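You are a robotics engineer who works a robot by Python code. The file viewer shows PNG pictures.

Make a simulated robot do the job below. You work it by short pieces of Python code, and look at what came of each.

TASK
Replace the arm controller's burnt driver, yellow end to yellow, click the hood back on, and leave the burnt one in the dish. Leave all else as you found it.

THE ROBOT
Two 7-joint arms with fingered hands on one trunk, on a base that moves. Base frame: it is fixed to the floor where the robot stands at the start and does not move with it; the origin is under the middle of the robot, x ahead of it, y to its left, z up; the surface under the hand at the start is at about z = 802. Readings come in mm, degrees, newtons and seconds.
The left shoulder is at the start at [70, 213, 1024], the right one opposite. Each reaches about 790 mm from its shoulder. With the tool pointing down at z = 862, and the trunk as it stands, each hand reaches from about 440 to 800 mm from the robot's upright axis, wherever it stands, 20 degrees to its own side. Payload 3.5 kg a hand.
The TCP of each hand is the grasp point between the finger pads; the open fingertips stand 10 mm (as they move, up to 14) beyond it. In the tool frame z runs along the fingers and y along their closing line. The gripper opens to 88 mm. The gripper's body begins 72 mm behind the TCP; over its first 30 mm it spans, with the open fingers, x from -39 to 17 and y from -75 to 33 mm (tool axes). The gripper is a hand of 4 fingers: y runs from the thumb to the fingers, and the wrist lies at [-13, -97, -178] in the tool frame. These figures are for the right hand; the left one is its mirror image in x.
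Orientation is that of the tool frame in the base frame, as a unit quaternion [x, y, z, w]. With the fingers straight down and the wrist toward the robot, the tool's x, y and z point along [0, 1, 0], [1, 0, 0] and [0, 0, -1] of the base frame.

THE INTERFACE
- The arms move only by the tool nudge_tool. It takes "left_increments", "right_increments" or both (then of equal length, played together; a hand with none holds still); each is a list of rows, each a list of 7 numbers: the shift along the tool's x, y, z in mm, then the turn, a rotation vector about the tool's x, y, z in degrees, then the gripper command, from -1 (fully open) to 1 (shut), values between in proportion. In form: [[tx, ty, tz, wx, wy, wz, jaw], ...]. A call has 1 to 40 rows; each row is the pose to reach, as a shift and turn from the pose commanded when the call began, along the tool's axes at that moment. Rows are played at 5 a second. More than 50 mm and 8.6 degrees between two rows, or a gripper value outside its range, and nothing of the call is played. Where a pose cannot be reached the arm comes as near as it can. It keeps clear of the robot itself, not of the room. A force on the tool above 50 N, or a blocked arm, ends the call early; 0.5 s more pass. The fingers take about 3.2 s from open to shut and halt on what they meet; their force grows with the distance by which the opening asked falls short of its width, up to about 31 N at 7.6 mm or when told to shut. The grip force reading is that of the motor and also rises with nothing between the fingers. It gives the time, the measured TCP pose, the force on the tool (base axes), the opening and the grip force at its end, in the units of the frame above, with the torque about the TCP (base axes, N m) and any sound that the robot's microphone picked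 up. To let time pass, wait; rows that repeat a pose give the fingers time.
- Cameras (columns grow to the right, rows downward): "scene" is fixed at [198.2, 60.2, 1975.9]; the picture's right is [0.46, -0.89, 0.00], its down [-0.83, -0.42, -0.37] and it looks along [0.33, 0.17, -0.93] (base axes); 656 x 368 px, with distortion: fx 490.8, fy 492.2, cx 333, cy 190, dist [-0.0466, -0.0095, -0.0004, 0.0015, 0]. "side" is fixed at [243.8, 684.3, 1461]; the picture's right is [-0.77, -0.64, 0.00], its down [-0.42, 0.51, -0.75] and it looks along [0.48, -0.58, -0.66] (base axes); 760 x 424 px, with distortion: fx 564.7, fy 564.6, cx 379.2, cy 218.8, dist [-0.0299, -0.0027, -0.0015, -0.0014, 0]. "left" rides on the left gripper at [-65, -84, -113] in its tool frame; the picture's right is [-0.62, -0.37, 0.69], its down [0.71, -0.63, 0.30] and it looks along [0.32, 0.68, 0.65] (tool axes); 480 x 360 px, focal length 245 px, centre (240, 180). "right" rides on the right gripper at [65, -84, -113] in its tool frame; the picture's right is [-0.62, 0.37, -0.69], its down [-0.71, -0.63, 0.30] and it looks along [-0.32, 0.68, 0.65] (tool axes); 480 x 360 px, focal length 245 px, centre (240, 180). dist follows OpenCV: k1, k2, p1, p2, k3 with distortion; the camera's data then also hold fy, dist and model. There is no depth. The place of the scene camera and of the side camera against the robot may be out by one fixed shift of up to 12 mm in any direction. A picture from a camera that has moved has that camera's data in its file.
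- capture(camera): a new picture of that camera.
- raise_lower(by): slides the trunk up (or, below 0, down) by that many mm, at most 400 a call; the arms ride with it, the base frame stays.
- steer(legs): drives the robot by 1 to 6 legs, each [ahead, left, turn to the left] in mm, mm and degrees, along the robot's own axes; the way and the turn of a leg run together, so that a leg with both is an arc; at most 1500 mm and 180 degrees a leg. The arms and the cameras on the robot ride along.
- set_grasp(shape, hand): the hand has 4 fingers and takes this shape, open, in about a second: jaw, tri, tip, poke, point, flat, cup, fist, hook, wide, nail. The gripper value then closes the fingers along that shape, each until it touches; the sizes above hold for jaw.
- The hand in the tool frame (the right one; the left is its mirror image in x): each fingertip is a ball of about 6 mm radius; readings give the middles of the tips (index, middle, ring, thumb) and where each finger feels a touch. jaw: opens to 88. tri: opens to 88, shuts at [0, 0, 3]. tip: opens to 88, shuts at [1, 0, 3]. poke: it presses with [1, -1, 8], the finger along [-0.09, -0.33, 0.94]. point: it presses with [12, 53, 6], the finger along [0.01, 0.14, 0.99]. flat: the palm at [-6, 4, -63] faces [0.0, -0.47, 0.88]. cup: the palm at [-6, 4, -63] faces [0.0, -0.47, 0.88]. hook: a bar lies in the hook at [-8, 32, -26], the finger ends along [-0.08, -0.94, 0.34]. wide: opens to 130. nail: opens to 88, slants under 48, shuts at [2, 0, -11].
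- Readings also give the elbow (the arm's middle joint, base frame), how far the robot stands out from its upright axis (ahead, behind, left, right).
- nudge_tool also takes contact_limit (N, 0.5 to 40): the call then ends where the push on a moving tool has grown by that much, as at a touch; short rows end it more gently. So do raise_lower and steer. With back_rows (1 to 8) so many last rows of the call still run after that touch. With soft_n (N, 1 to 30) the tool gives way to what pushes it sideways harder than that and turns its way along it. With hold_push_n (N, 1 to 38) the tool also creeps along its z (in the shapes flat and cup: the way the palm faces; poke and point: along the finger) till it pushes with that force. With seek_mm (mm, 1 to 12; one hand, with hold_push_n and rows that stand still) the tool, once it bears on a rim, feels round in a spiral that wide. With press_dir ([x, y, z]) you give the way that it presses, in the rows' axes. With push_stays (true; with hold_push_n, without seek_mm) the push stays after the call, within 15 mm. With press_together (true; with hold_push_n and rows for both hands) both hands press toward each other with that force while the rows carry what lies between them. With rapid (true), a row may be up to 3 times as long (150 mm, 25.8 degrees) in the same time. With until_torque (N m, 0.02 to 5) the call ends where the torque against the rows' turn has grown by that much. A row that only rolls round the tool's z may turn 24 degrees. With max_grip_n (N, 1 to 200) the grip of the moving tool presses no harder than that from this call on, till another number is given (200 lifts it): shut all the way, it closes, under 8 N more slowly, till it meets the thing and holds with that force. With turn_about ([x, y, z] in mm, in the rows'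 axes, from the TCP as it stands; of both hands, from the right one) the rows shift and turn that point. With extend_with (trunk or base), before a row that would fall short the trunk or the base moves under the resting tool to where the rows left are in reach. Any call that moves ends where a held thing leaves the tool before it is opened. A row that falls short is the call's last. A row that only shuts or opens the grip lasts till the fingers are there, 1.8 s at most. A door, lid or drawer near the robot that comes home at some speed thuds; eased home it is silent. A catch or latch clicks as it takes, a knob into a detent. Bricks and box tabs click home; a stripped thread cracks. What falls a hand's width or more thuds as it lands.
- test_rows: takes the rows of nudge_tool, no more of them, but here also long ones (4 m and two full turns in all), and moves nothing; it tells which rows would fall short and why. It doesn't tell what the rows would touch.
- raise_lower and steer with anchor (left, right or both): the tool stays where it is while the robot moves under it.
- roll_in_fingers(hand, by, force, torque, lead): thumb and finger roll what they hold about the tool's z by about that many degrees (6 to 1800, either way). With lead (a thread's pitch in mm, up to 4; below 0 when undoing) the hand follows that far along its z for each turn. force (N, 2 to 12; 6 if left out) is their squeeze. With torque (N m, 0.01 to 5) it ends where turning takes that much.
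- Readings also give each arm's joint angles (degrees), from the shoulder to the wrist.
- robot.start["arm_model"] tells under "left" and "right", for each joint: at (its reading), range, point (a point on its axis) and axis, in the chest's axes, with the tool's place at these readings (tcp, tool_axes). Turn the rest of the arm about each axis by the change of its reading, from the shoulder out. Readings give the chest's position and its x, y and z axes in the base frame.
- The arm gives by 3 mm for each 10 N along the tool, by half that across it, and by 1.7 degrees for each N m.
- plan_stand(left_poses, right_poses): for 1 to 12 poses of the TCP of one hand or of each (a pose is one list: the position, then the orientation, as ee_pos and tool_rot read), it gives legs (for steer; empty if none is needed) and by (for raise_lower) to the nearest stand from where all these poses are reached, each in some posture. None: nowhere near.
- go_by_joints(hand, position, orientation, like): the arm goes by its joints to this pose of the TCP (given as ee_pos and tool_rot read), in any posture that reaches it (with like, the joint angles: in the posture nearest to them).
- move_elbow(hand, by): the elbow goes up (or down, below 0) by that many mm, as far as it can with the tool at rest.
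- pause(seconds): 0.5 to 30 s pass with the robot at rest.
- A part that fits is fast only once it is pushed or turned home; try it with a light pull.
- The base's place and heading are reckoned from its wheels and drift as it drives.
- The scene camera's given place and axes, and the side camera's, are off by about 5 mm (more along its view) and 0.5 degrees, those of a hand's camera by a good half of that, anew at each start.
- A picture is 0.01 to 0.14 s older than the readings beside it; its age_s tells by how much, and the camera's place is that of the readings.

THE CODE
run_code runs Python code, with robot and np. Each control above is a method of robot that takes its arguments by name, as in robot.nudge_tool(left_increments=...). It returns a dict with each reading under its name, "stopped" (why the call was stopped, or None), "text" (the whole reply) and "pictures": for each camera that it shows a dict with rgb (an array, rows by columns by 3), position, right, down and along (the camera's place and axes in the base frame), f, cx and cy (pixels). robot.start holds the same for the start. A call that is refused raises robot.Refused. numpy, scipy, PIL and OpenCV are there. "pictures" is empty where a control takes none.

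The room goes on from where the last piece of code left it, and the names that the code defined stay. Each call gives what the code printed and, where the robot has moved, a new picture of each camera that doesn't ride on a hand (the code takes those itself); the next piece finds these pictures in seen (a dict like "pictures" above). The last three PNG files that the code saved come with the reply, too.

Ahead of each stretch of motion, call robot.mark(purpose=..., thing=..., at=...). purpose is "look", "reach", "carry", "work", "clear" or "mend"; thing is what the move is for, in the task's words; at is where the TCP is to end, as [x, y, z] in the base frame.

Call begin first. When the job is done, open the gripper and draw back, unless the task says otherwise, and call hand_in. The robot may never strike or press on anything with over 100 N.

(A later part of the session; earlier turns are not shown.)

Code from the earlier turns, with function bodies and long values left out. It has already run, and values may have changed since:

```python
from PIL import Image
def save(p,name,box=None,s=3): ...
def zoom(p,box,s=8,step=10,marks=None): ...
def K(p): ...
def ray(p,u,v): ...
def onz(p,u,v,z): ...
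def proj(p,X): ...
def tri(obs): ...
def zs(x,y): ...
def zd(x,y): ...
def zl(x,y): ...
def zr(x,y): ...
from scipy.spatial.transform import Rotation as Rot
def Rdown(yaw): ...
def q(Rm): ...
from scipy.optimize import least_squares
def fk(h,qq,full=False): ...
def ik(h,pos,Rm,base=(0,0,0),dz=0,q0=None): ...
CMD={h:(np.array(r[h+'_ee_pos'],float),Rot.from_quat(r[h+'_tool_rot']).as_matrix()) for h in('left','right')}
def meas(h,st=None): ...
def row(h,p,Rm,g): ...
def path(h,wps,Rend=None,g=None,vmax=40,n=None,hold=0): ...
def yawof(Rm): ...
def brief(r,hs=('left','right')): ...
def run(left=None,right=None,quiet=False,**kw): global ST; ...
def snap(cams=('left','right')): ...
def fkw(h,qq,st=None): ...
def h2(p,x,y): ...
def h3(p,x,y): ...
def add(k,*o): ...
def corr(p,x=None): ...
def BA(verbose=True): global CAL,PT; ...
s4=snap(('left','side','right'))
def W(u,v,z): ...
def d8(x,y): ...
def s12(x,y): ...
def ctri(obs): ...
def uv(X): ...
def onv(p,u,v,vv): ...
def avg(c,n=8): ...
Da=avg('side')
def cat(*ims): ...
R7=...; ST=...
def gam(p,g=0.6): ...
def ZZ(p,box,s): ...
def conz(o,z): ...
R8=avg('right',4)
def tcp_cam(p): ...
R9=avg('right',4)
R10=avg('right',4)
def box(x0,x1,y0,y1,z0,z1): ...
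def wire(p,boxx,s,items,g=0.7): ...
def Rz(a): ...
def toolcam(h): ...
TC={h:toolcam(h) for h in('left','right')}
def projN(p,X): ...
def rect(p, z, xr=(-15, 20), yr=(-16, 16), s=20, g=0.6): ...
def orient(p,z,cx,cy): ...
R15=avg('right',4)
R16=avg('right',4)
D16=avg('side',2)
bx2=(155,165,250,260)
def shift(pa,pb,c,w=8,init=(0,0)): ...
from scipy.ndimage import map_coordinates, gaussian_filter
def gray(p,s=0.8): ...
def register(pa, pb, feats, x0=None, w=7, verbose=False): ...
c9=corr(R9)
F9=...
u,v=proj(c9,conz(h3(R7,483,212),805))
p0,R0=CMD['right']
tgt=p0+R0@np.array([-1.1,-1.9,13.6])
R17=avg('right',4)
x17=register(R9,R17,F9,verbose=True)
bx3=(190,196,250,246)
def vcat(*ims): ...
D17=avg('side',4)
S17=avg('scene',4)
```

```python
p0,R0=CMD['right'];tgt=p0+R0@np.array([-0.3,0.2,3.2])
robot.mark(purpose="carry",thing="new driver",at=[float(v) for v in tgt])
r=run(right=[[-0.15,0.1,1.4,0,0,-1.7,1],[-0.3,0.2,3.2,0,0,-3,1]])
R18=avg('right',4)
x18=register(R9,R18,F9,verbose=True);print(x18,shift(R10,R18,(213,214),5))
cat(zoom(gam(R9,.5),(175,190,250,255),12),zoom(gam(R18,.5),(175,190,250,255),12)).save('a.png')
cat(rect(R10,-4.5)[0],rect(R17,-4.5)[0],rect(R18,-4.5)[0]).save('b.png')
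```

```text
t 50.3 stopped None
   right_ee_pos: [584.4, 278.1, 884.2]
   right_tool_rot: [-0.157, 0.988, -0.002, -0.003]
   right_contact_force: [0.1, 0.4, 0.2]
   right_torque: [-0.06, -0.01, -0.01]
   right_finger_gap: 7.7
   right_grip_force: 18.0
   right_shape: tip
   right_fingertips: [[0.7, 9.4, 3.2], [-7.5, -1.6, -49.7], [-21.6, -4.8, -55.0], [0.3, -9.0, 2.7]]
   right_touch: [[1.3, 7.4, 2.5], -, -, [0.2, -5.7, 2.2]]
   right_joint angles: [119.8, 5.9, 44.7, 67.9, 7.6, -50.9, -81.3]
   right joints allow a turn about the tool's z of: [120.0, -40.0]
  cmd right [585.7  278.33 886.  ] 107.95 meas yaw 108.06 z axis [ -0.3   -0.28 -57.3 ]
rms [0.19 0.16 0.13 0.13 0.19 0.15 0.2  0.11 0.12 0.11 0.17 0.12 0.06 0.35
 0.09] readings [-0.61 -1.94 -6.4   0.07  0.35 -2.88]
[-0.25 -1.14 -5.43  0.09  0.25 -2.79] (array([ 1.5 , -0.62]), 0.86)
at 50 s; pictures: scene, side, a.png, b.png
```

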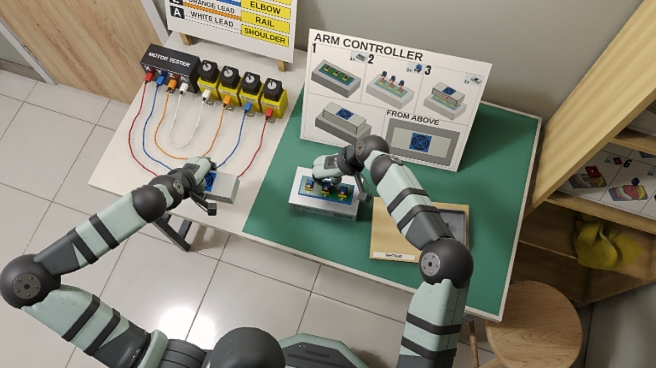

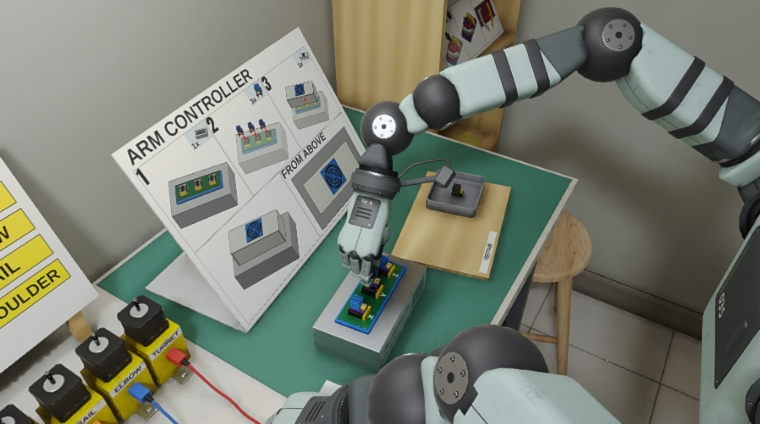

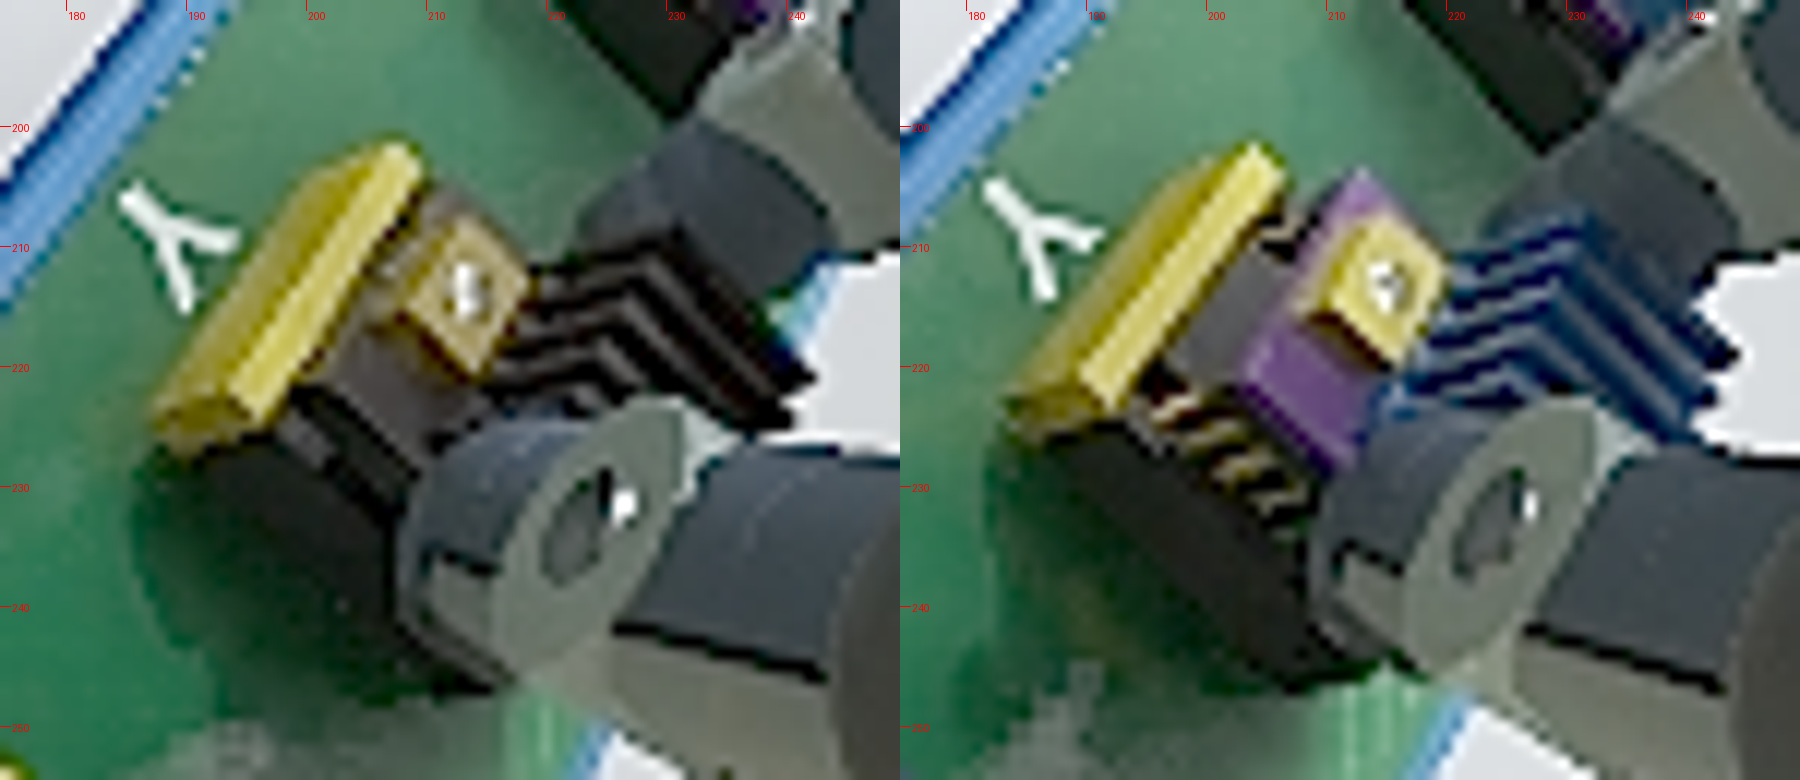

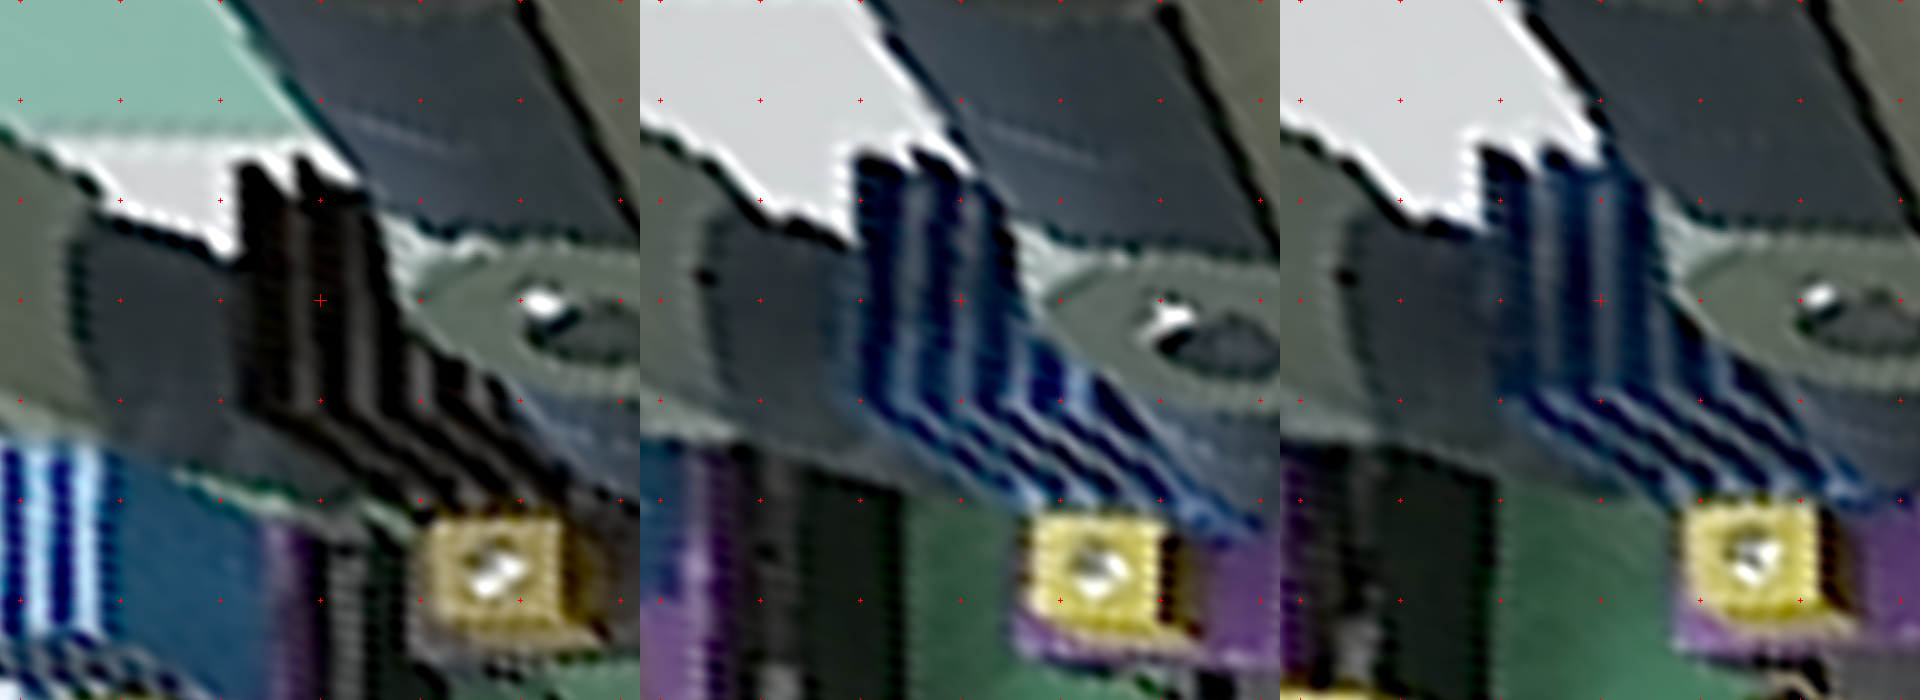

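```python
p0,R0=CMD['right'];tgt=p0+R0@np.array([0.2,0.4,4])
robot.mark(purpose="work",thing="new driver",at=[float(v) for v in tgt])
r=run(right=[[0.1,0.25,0.1,0,0,1.8,1],[0.2,0.4,0.4,0,0,3,1],[0.2,0.4,1.2,0,0,3,1],[0.2,0.4,2,0,0,3,1],[0.2,0.4,3,0,0,3,1],[0.2,0.4,4,0,0,3,1]],contact_limit=5)
R19=avg('right',4)
x19=register(R9,R19,F9,verbose=True);print(x19,shift(R10,R19,(213,214),5))
cat(zoom(gam(R9,.5),(175,190,250,255),12),zoom(gam(R19,.5),(175,190,250,255),12)).save('a.png')
```

```text
t 51.9 stopped None
   right_ee_pos: [585.5, 278.7, 882.5]
   right_tool_rot: [-0.134, 0.991, -0.002, -0.001]
   right_contact_force: [-0.7, -1.1, 2.9]
   right_torque: [0.01, 0.01, -0.01]
   right_finger_gap: 7.8
   right_grip_force: 17.7
   right_shape: tip
   right_fingertips: [[0.7, 9.4, 3.2], [-7.5, -1.6, -49.7], [-21.6, -4.8, -55.0], [0.3, -9.0, 2.7]]
   right_touch: [[0.7, 7.1, 3.6], -, -, [-0.1, -6.4, 1.8]]
   right_joint angles: [120.3, 6.5, 44.9, 69.7, 8.3, -48.0, -79.7]
   right joints allow a turn about the tool's z of: [110.0, -40.0]
  cmd right [585.39 278.65 882.  ] 104.95 meas yaw 105.4 z axis [ -0.08  -0.24 -57.3 ]
rms [0.16 0.15 0.13 0.13 0.14 0.11 0.2  0.11 0.12 0.08 0.08 0.08 0.06 0.2
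 0.05] readings [-1.83 -1.65 -4.7   0.1   0.13 -0.23]
[-0.68 -0.95 -4.03  0.06 -0.03 -0.17] (array([ 2.  , -0.25]), 0.92)
at 52 s; pictures: scene, side, a.png
```

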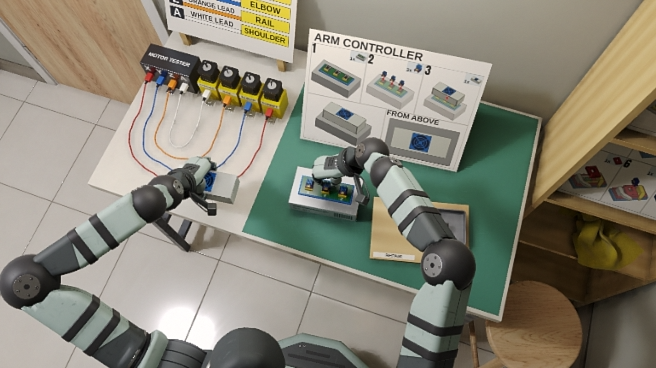

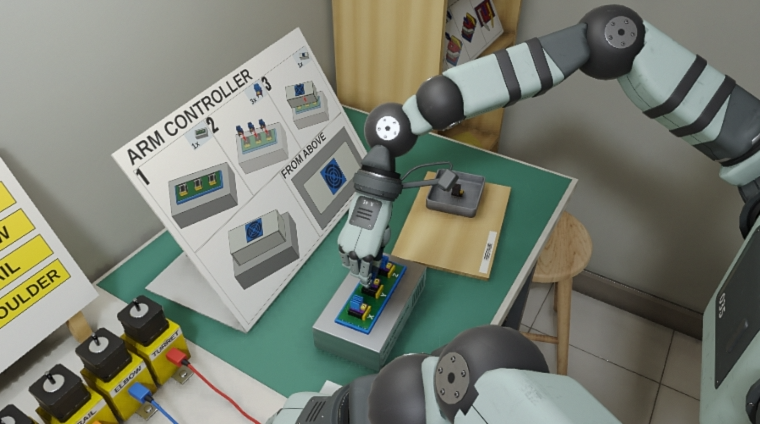

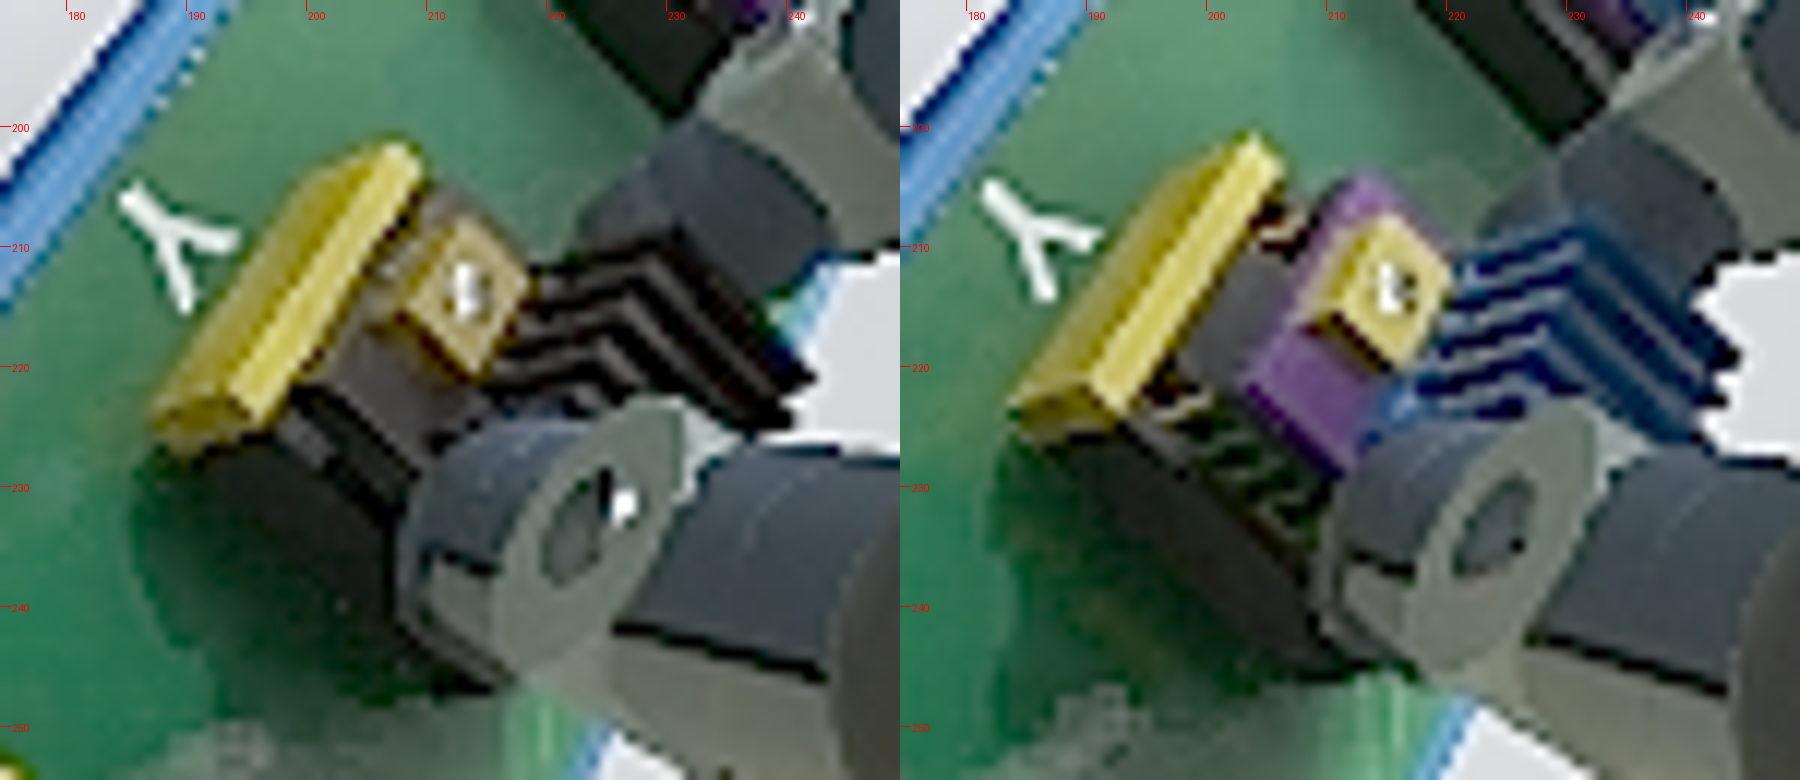

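```python
p0,R0=CMD['right'];tgt=p0+R0@np.array([1.2,0.6,2])
robot.mark(purpose="work",thing="new driver",at=[float(v) for v in tgt])
r=run(right=[[0.4,0.2,-1.2,0,0,0,1],[1.2,0.6,-1.2,0,0,0,1],[1.2,0.6,-0.4,0,0,0,1],[1.2,0.6,0.4,0,0,0,1],[1.2,0.6,1.2,0,0,0,1],[1.2,0.6,2,0,0,0,1]],contact_limit=5)
R20=avg('right',4)
x20=register(R9,R20,F9,verbose=True);print(x20,shift(R10,R20,(213,214),5))
cat(zoom(gam(R9,.5),(175,190,250,255),12),zoom(gam(R20,.5),(175,190,250,255),12)).save('a.png')
```

```text
t 53.4 stopped None
   right_ee_pos: [583.1, 279.5, 879.2]
   right_tool_rot: [-0.134, 0.991, -0.002, -0.001]
   right_contact_force: [1.1, 0.7, 0.6]
   right_torque: [0.0, 0.0, -0.01]
   right_finger_gap: 7.8
   right_grip_force: 18.5
   right_shape: tip
   right_fingertips: [[0.7, 9.4, 3.2], [-7.5, -1.6, -49.7], [-21.6, -4.8, -55.0], [0.3, -9.0, 2.7]]
   right_touch: [[1.1, 7.1, 3.3], -, -, [0.2, -5.6, 2.3]]
   right_joint angles: [120.3, 6.6, 44.8, 70.4, 8.3, -47.3, -79.7]
   right joints allow a turn about the tool's z of: [110.0, -40.0]
  cmd right [584.07 278.92 880.  ] 104.95 meas yaw 105.4 z axis [ -0.08  -0.24 -57.3 ]
rms [0.14 0.12 0.13 0.1  0.12 0.1  0.14 0.08 0.12 0.09 0.08 0.04 0.06 0.15
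 0.03] readings [ 0.27 -0.24 -1.4   0.1   0.13 -0.23]
[ 0.55 -0.15 -0.58  0.16  0.16 -0.18] (array([ 1.62, -0.75]), 0.87)
at 53 s; pictures: scene, side, a.png
```

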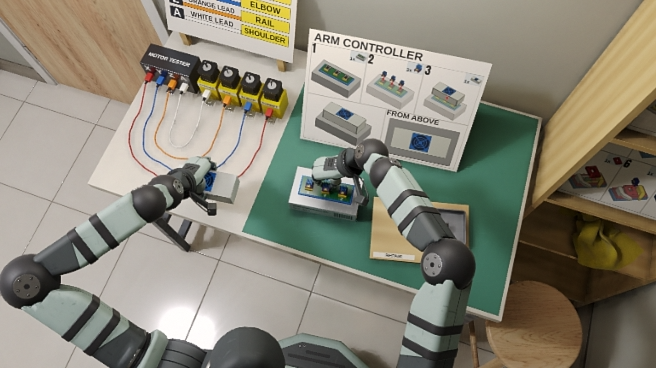

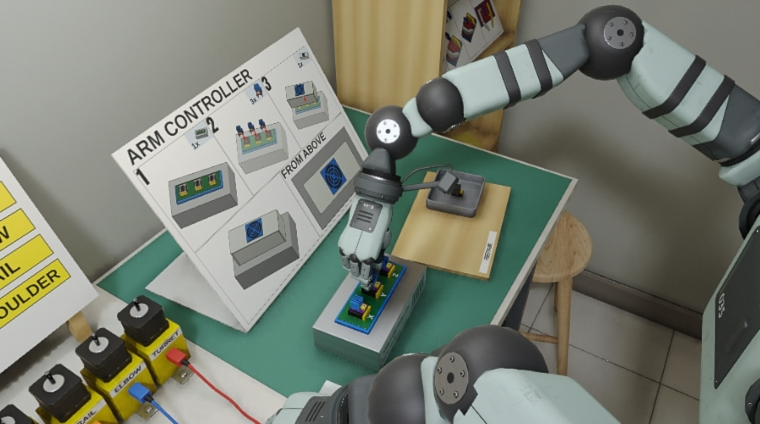

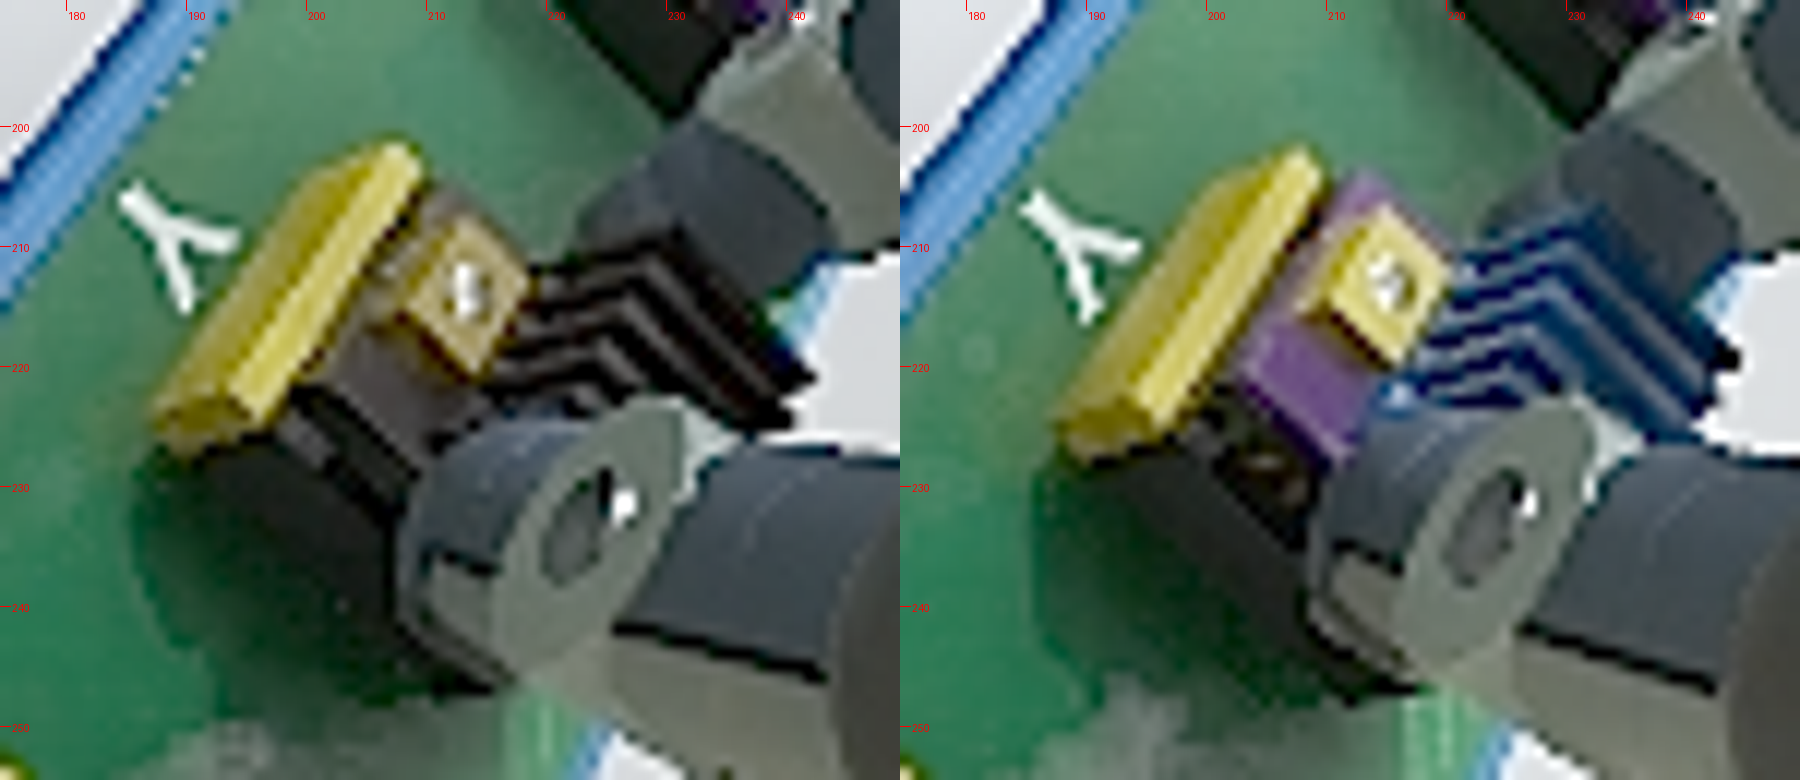

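```python
p0,R0=CMD['right'];tgt=p0+R0@np.array([0,0,4])
robot.mark(purpose="work",thing="new driver",at=[float(v) for v in tgt])
r=run(right=[[-0.1,-0.1,z,0,0,0,1] for z in (1,2,3,4,5,6,7)],contact_limit=13)
R21=avg('right',4)
x21=register(R9,R21,F9,verbose=True);print(x21,shift(R10,R21,(213,214),5))
cat(zoom(gam(R9,.5),(175,190,250,255),12),zoom(gam(R21,.5),(175,190,250,255),12)).save('a.png')
```

```text
t 55.0 stopped None
   right_ee_pos: [584.6, 279.3, 875.2]
   right_tool_rot: [-0.134, 0.991, 0.0, 0.001]
   right_contact_force: [1.5, 0.6, 8.5]
   right_torque: [0.04, 0.01, 0.0]
   right_finger_gap: 8.5
   right_grip_force: 17.7
   right_shape: tip
   right_fingertips: [[0.7, 9.4, 3.2], [-7.5, -1.6, -49.7], [-21.6, -4.8, -55.0], [0.3, -9.0, 2.7]]
   right_touch: [[1.6, 6.4, 3.1], -, -, [-0.5, -7.5, 2.1]]
   right_joint angles: [119.8, 6.6, 44.6, 70.3, 7.9, -46.9, -79.8]
   right joints allow a turn about the tool's z of: [120.0, -40.0]
   heard: snap
  cmd right [584.19 278.85 873.  ] 104.95 meas yaw 105.4 z axis [  0.11   0.02 -57.3 ]
rms [0.19 0.12 0.13 0.11 0.17 0.13 0.16 0.1  0.14 0.05 0.1  0.06 0.04 0.15
 0.05] readings [-1.12 -0.82  2.6  -0.1  -0.13 -0.23]
[ 0.1  -0.2   2.36 -0.06 -0.11 -0.18] (array([ 2.5, -1. ]), 0.86)
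at 55 s; pictures: scene, side, a.png
```

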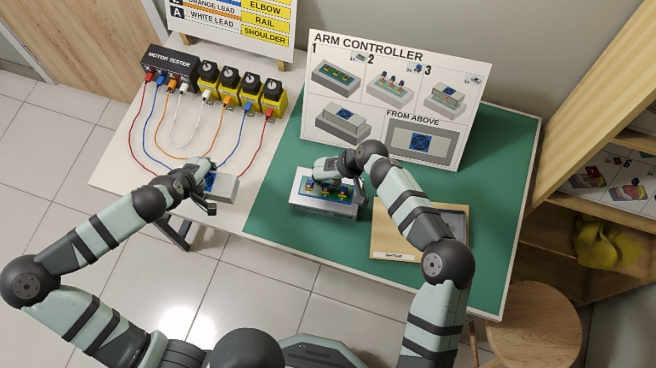

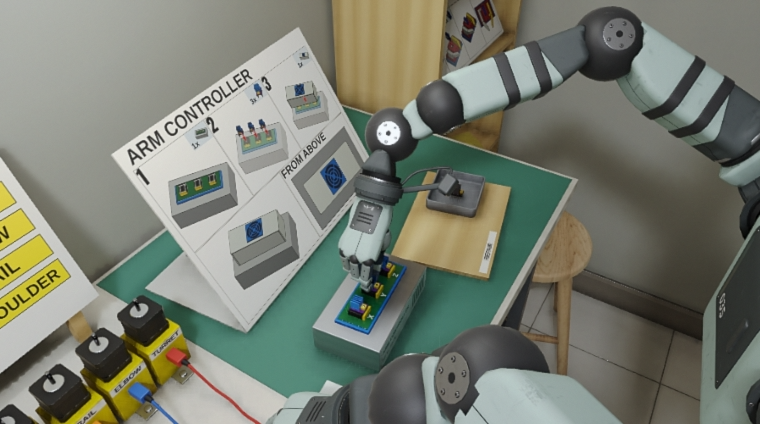

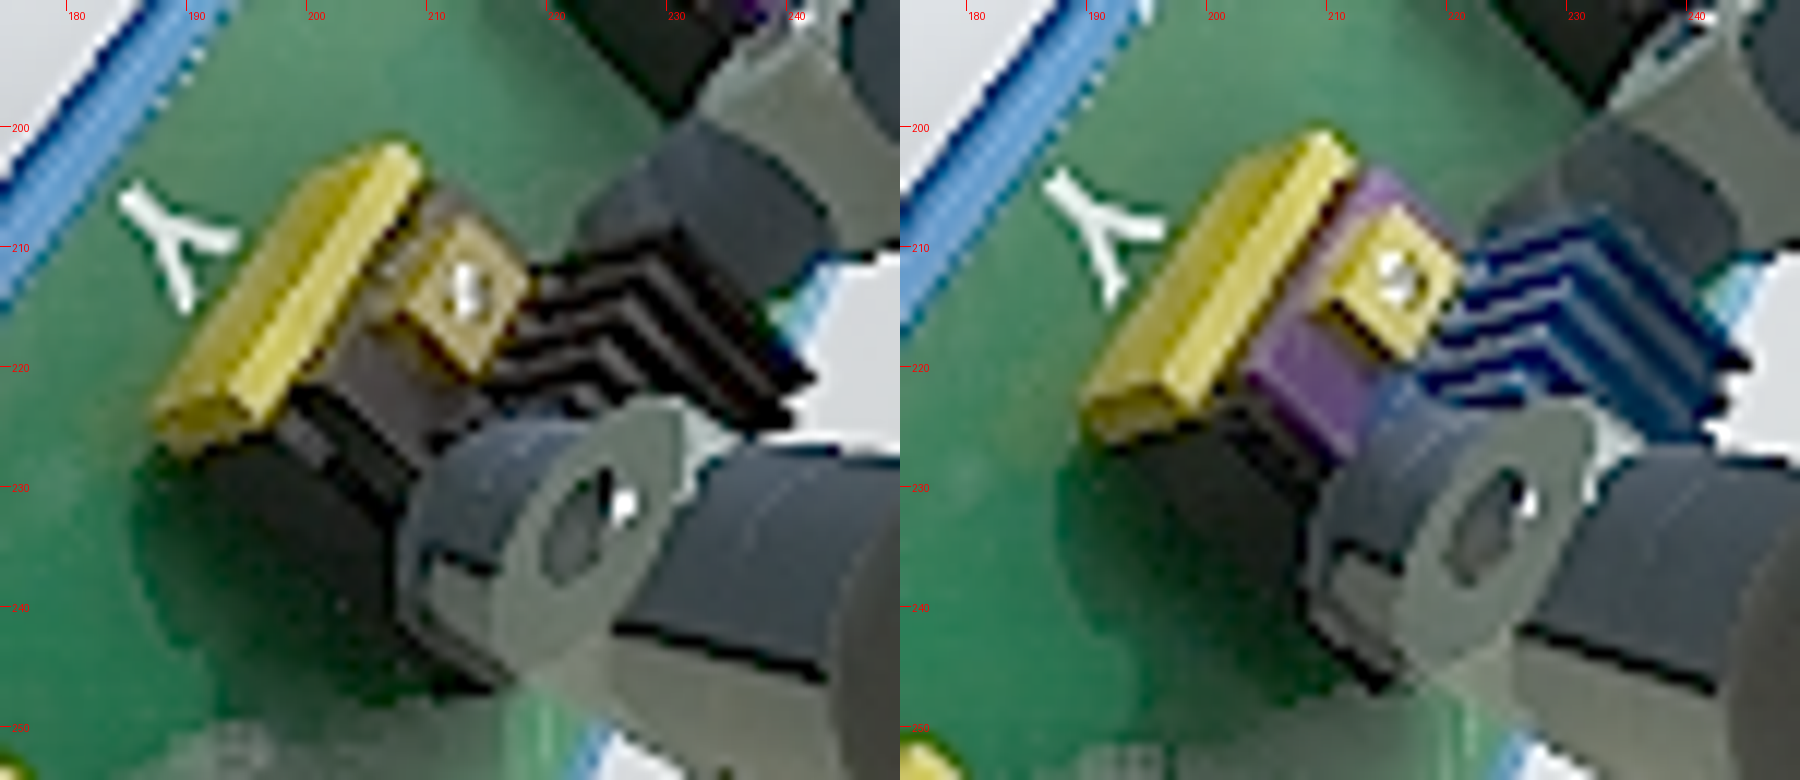

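```python
robot.mark(purpose="work",thing="new driver",at=[float(v) for v in CMD['right'][0]+[0,0,5]])
r=run(right=[[0,0,-z,0,0,0,1] for z in (2,3.5,4.5,5,5,5)])
R22=avg('right',4)
x22=register(R9,R22,F9,verbose=True);print(x22,shift(R21,R22,(215,213),5),shift(R21,R22,(191,209),6))
cat(zoom(gam(R21,.5),(175,190,250,255),12),zoom(gam(R22,.5),(175,190,250,255),12)).save('a.png')
```

```text
t 56.3 stopped None
   right_ee_pos: [583.3, 279.6, 875.7]
   right_tool_rot: [-0.135, 0.991, -0.002, -0.001]
   right_contact_force: [1.5, 2.0, 0.2]
   right_mean force: [1.91, 2.11, 0.78]
   right_torque: [0.07, 0.02, -0.06]
   right_finger_gap: 8.5
   right_grip_force: 18.5
   right_shape: tip
   right_fingertips: [[0.7, 9.4, 3.2], [-7.5, -1.6, -49.7], [-21.6, -4.8, -55.0], [0.3, -9.0, 2.7]]
   right_touch: [[1.2, 6.1, 3.2], -, -, [-0.4, -6.1, 2.2]]
   right_joint angles: [120.0, 6.5, 44.6, 70.4, 8.0, -47.2, -79.6]
   right joints allow a turn about the tool's z of: [110.0, -40.0]
  cmd right [584.19 278.85 878.  ] 104.95 meas yaw 105.52 z axis [ -0.08  -0.24 -57.3 ]
rms [0.15 0.12 0.15 0.11 0.17 0.14 0.15 0.09 0.14 0.07 0.11 0.05 0.05 0.15
 0.07] readings [ 0.05 -0.19  2.1   0.1   0.13 -0.34]
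[ 0.11 -0.19  1.71  0.13  0.15 -0.16] (array([-0.75,  0.38]), 0.95) (array([-0.5 ,  0.25]), 0.94)
at 56 s; pictures: scene, side, a.png
```

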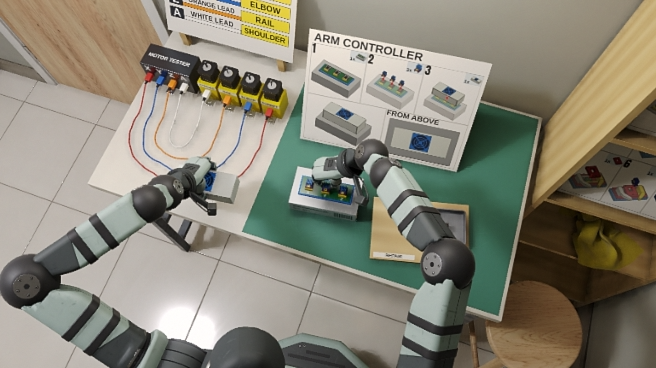

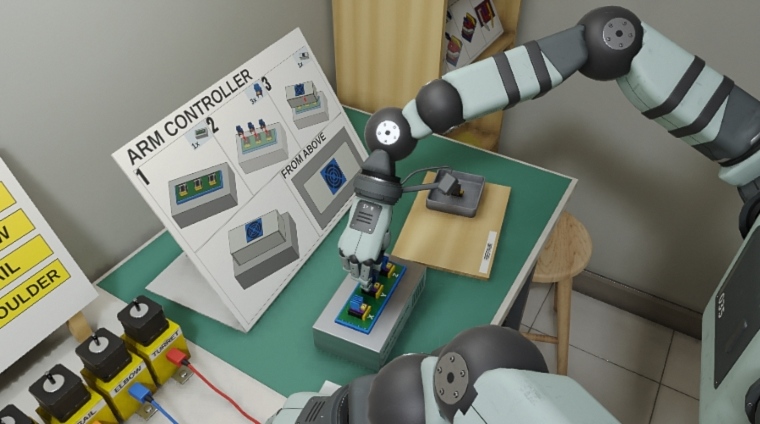

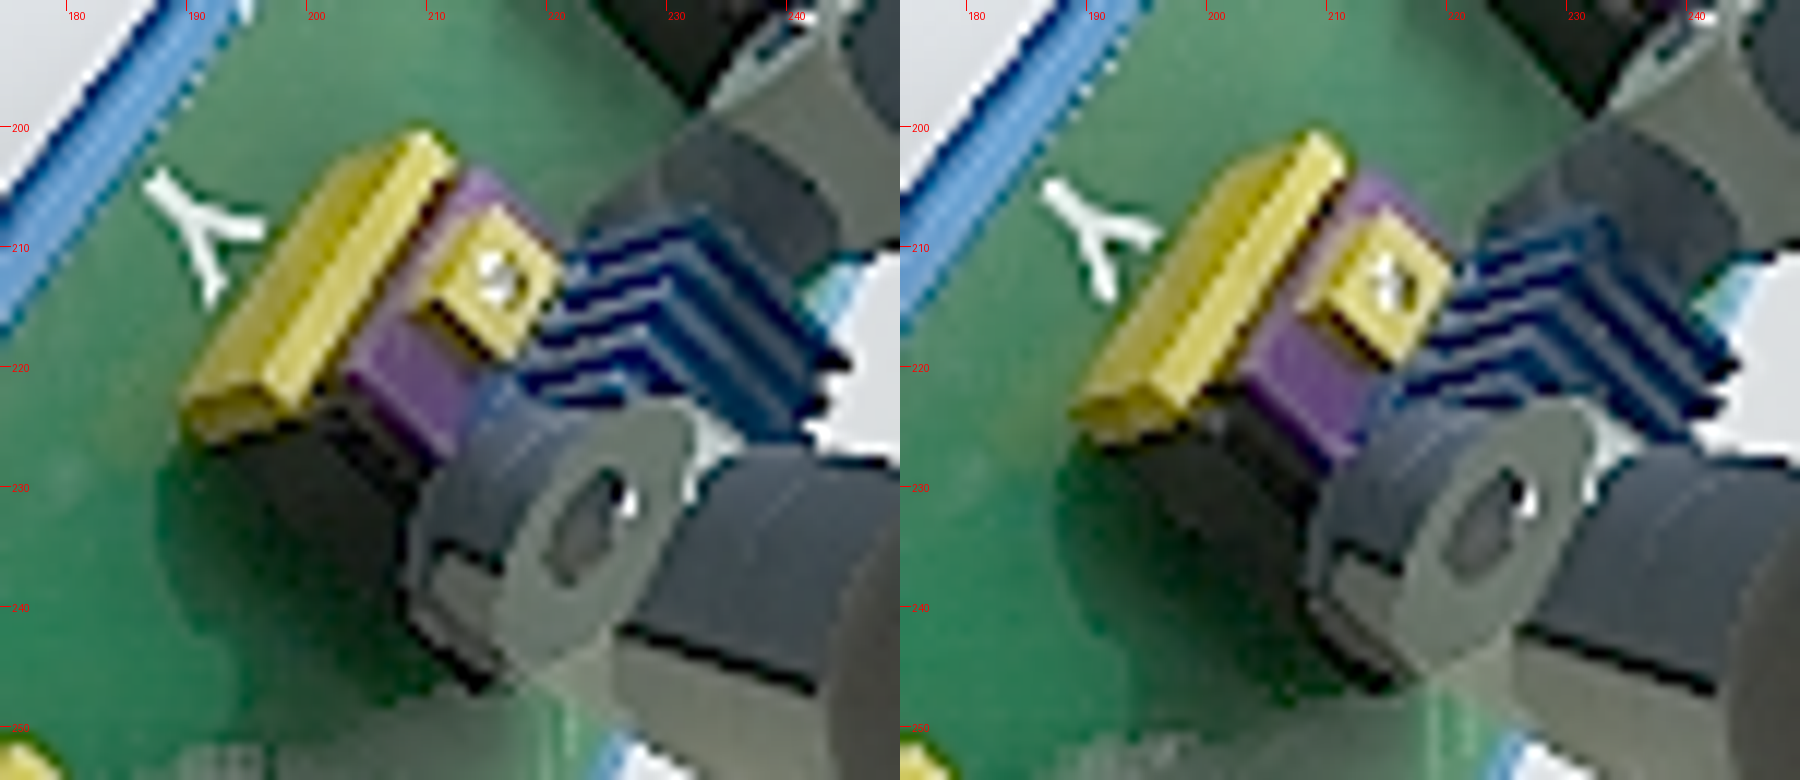

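```python
robot.mark(purpose="work",thing="new driver",at=[float(v) for v in CMD['right'][0]+[0,0,1.2]])
r=run(right=[[-0.3,0.2,-1.2,0,0,0,1]]*3)
R23=avg('right',4)
x23=register(R9,R23,F9);print(x23,shift(R21,R23,(215,213),5),shift(R21,R23,(191,209),6))
cat(zoom(gam(R21,.5),(175,190,250,255),12),zoom(gam(R23,.5),(175,190,250,255),12)).save('a.png')
```

```text
t 57.0 stopped None
   right_ee_pos: [583.3, 279.6, 875.9]
   right_tool_rot: [-0.135, 0.991, -0.002, -0.001]
   right_contact_force: [1.6, 2.0, -1.1]
   right_mean force: [1.88, 2.42, -0.64]
   right_torque: [0.04, -0.02, -0.06]
   right_finger_gap: 8.5
   right_grip_force: 18.1
   right_shape: tip
   right_fingertips: [[0.7, 9.4, 3.2], [-7.5, -1.6, -49.7], [-21.6, -4.8, -55.0], [0.3, -9.0, 2.7]]
   right_touch: [[1.1, 6.8, 3.1], -, -, [-0.6, -6.0, 2.6]]
   right_joint angles: [120.1, 6.6, 44.6, 70.4, 8.0, -47.3, -79.6]
   right joints allow a turn about the tool's z of: [110.0, -40.0]
  cmd right [584.43 279.12 879.2 ] 104.95 meas yaw 105.52 z axis [ -0.08  -0.24 -57.3 ]
[ 0.09 -0.22  1.58  0.14  0.2  -0.17] (array([-0.88,  0.38]), 0.95) (array([-0.62,  0.25]), 0.94)
at 57 s; pictures: scene, side, a.png
```

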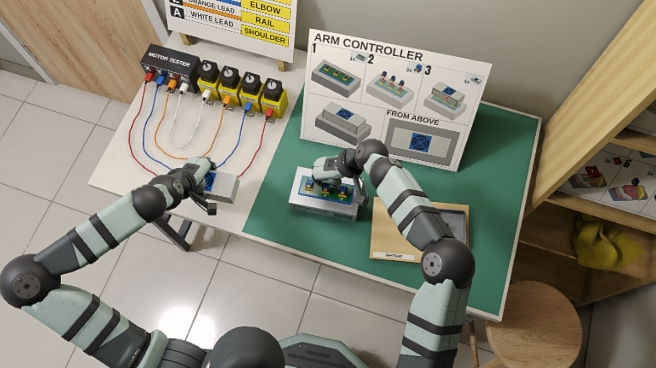

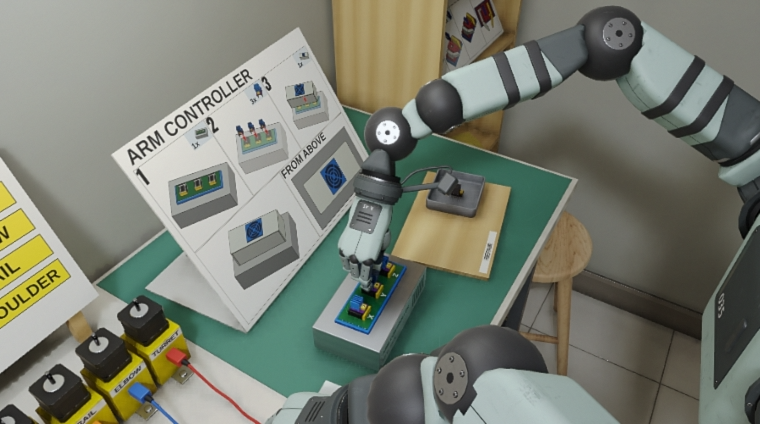

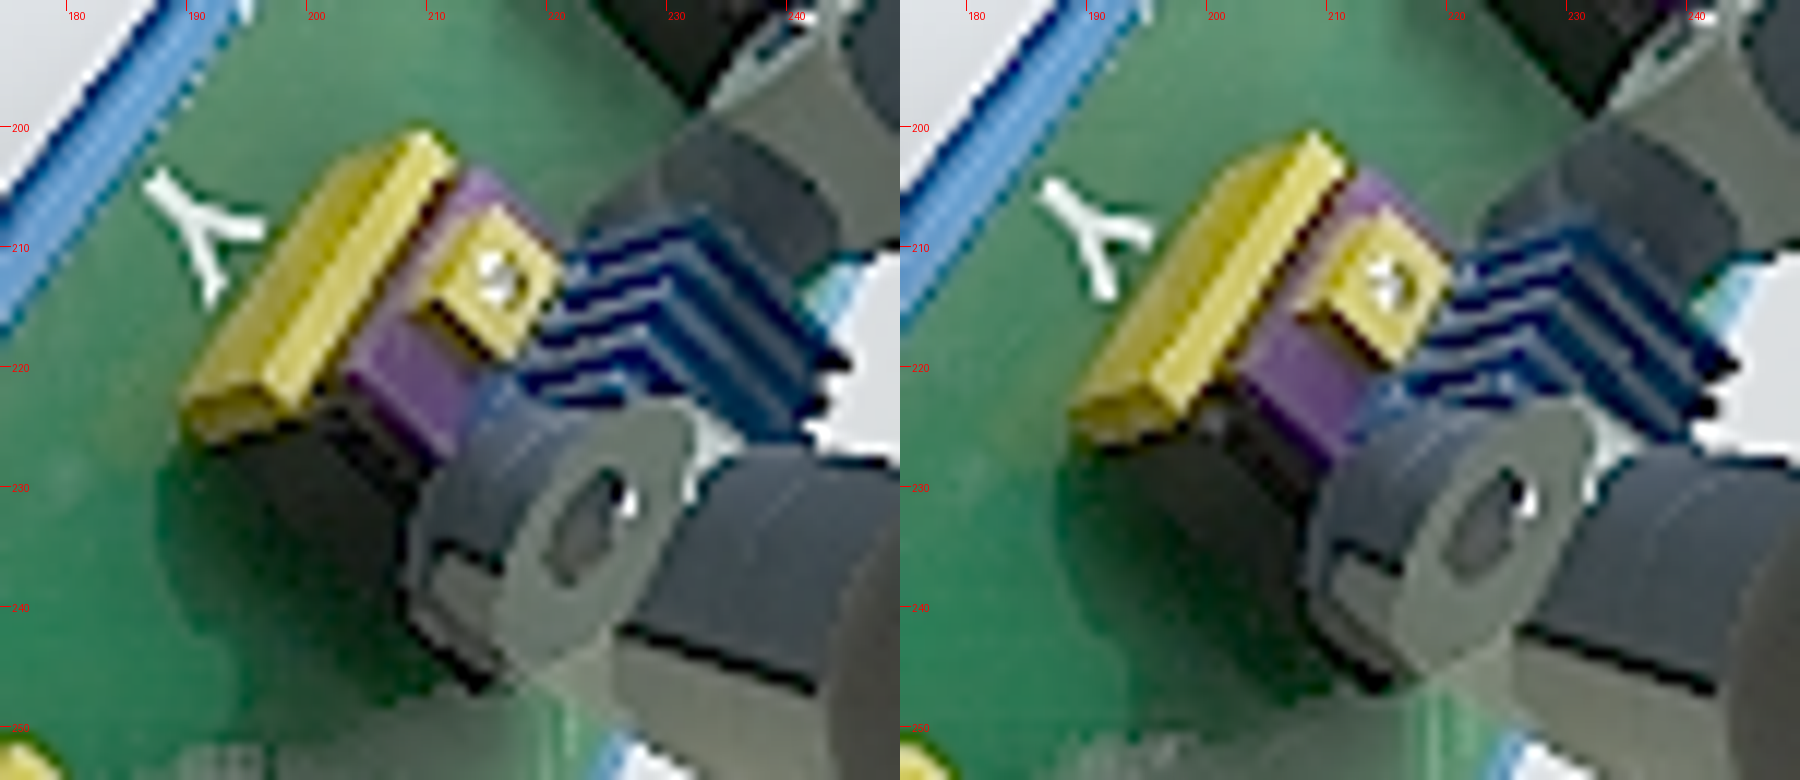

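```python
robot.mark(purpose="work",thing="new driver",at=[float(v) for v in CMD['right'][0]+[0,0,1.3]])
r=run(right=[[-0.3,0.3,-1.3,0,0,0,1]]*3)
R23=avg('right',4)
x23=register(R9,R23,F9);print(x23,shift(R21,R23,(215,213),5),shift(R21,R23,(191,209),6))
```

```text
t 57.7 stopped None
   right_ee_pos: [583.5, 279.9, 876.1]
   right_tool_rot: [-0.135, 0.991, -0.002, -0.001]
   right_contact_force: [1.5, -0.8, -0.9]
   right_mean force: [1.07, 0.01, -1.39]
   right_torque: [0.03, -0.05, -0.04]
   right_finger_gap: 8.5
   right_grip_force: 17.9
   right_shape: tip
   right_fingertips: [[0.7, 9.4, 3.2], [-7.5, -1.6, -49.7], [-21.6, -4.8, -55.0], [1.3, -10.0, 2.0]]
   right_touch: [[1.6, 6.0, 3.0], -, -, [0.5, -6.7, 0.9]]
   right_joint angles: [120.0, 6.3, 44.6, 70.1, 8.0, -47.4, -79.5]
   right joints allow a turn about the tool's z of: [110.0, -40.0]
  cmd right [584.64 279.48 880.5 ] 104.95 meas yaw 105.52 z axis [ -0.08  -0.24 -57.3 ]
[-0.2   0.03  1.39  0.13  0.17 -0.14] (array([-1.38,  0.5 ]), 0.9) (array([-1.25,  0.38]), 0.95)
at 58 s; pictures: scene, side
```

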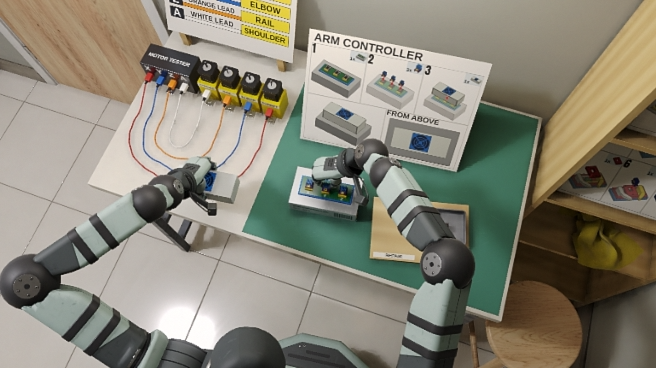

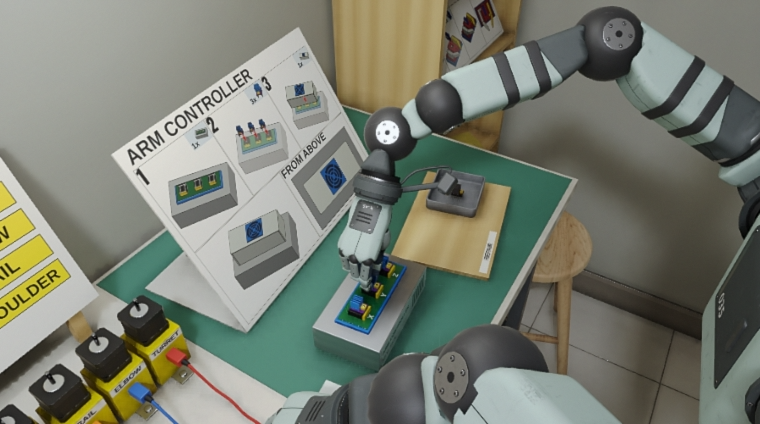

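```python
tgt=W(10,-200,965)
robot.mark(purpose="clear",thing="new driver",at=[float(v) for v in tgt])
r=run(right=[[0,0,1,0,0,0,0.42]],quiet=True);print(r['right_finger_gap'],r.get('heard'))
R24=avg('right',4)
p0=CMD['right'][0]
r=run(right=path('right',[p0+[0,0,18],p0+[1,-4,36],tgt],vmax=32))
R25=avg('right',4);D25=avg('side',4);L25=avg('left',4)
cat(zoom(gam(R8,.5),(175,190,250,255),12),zoom(gam(R24,.5),(175,190,250,255),12)).save('a.png')
cat(zoom(Da,(330,245,415,340),10),zoom(D25,(330,245,415,340),10)).save('b.png')
cat(zoom(s4['left'],(160,95,400,350),4),zoom(L25,(160,95,400,350),4)).save('c.png')
print(ST['left_fingertips'],ST['left_touch'])
```

```text
11.5 None
t 61.8 stopped None
   right_ee_pos: [645.7, 89.7, 963.3]
   right_tool_rot: [-0.135, 0.991, -0.002, 0.0]
   right_contact_force: [-0.2, 0.9, -0.3]
   right_torque: [-0.02, 0.0, 0.0]
   right_finger_gap: 27.8
   right_grip_force: 0.1
   right_shape: tip
   right_fingertips: [[-0.5, 19.0, 3.2], [-7.2, -3.4, -39.9], [-21.0, -5.6, -47.8], [0.3, -19.9, 2.4]]
   right_joint angles: [133.4, 24.9, 30.2, 69.6, 3.7, -69.0, -89.0]
   right joints allow a turn about the tool's z of: [160.0, -50.0]
  cmd right [645.15  89.34 965.  ] 104.95 meas yaw 105.51 z axis [  0.03  -0.23 -57.3 ]
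[[-5.5, 30.6, 2.7], [9.0, 31.6, 3.9], [22.8, 30.4, -0.1], [0.0, -33.5, 2.0]] [[-5.4, 27.8, 2.4], [8.9, 28.1, 2.7], [23.3, 28.8, 0.6], [0.1, -30.1, 1.7]]
at 62 s; pictures: scene, side, a.png, b.png, c.png
```

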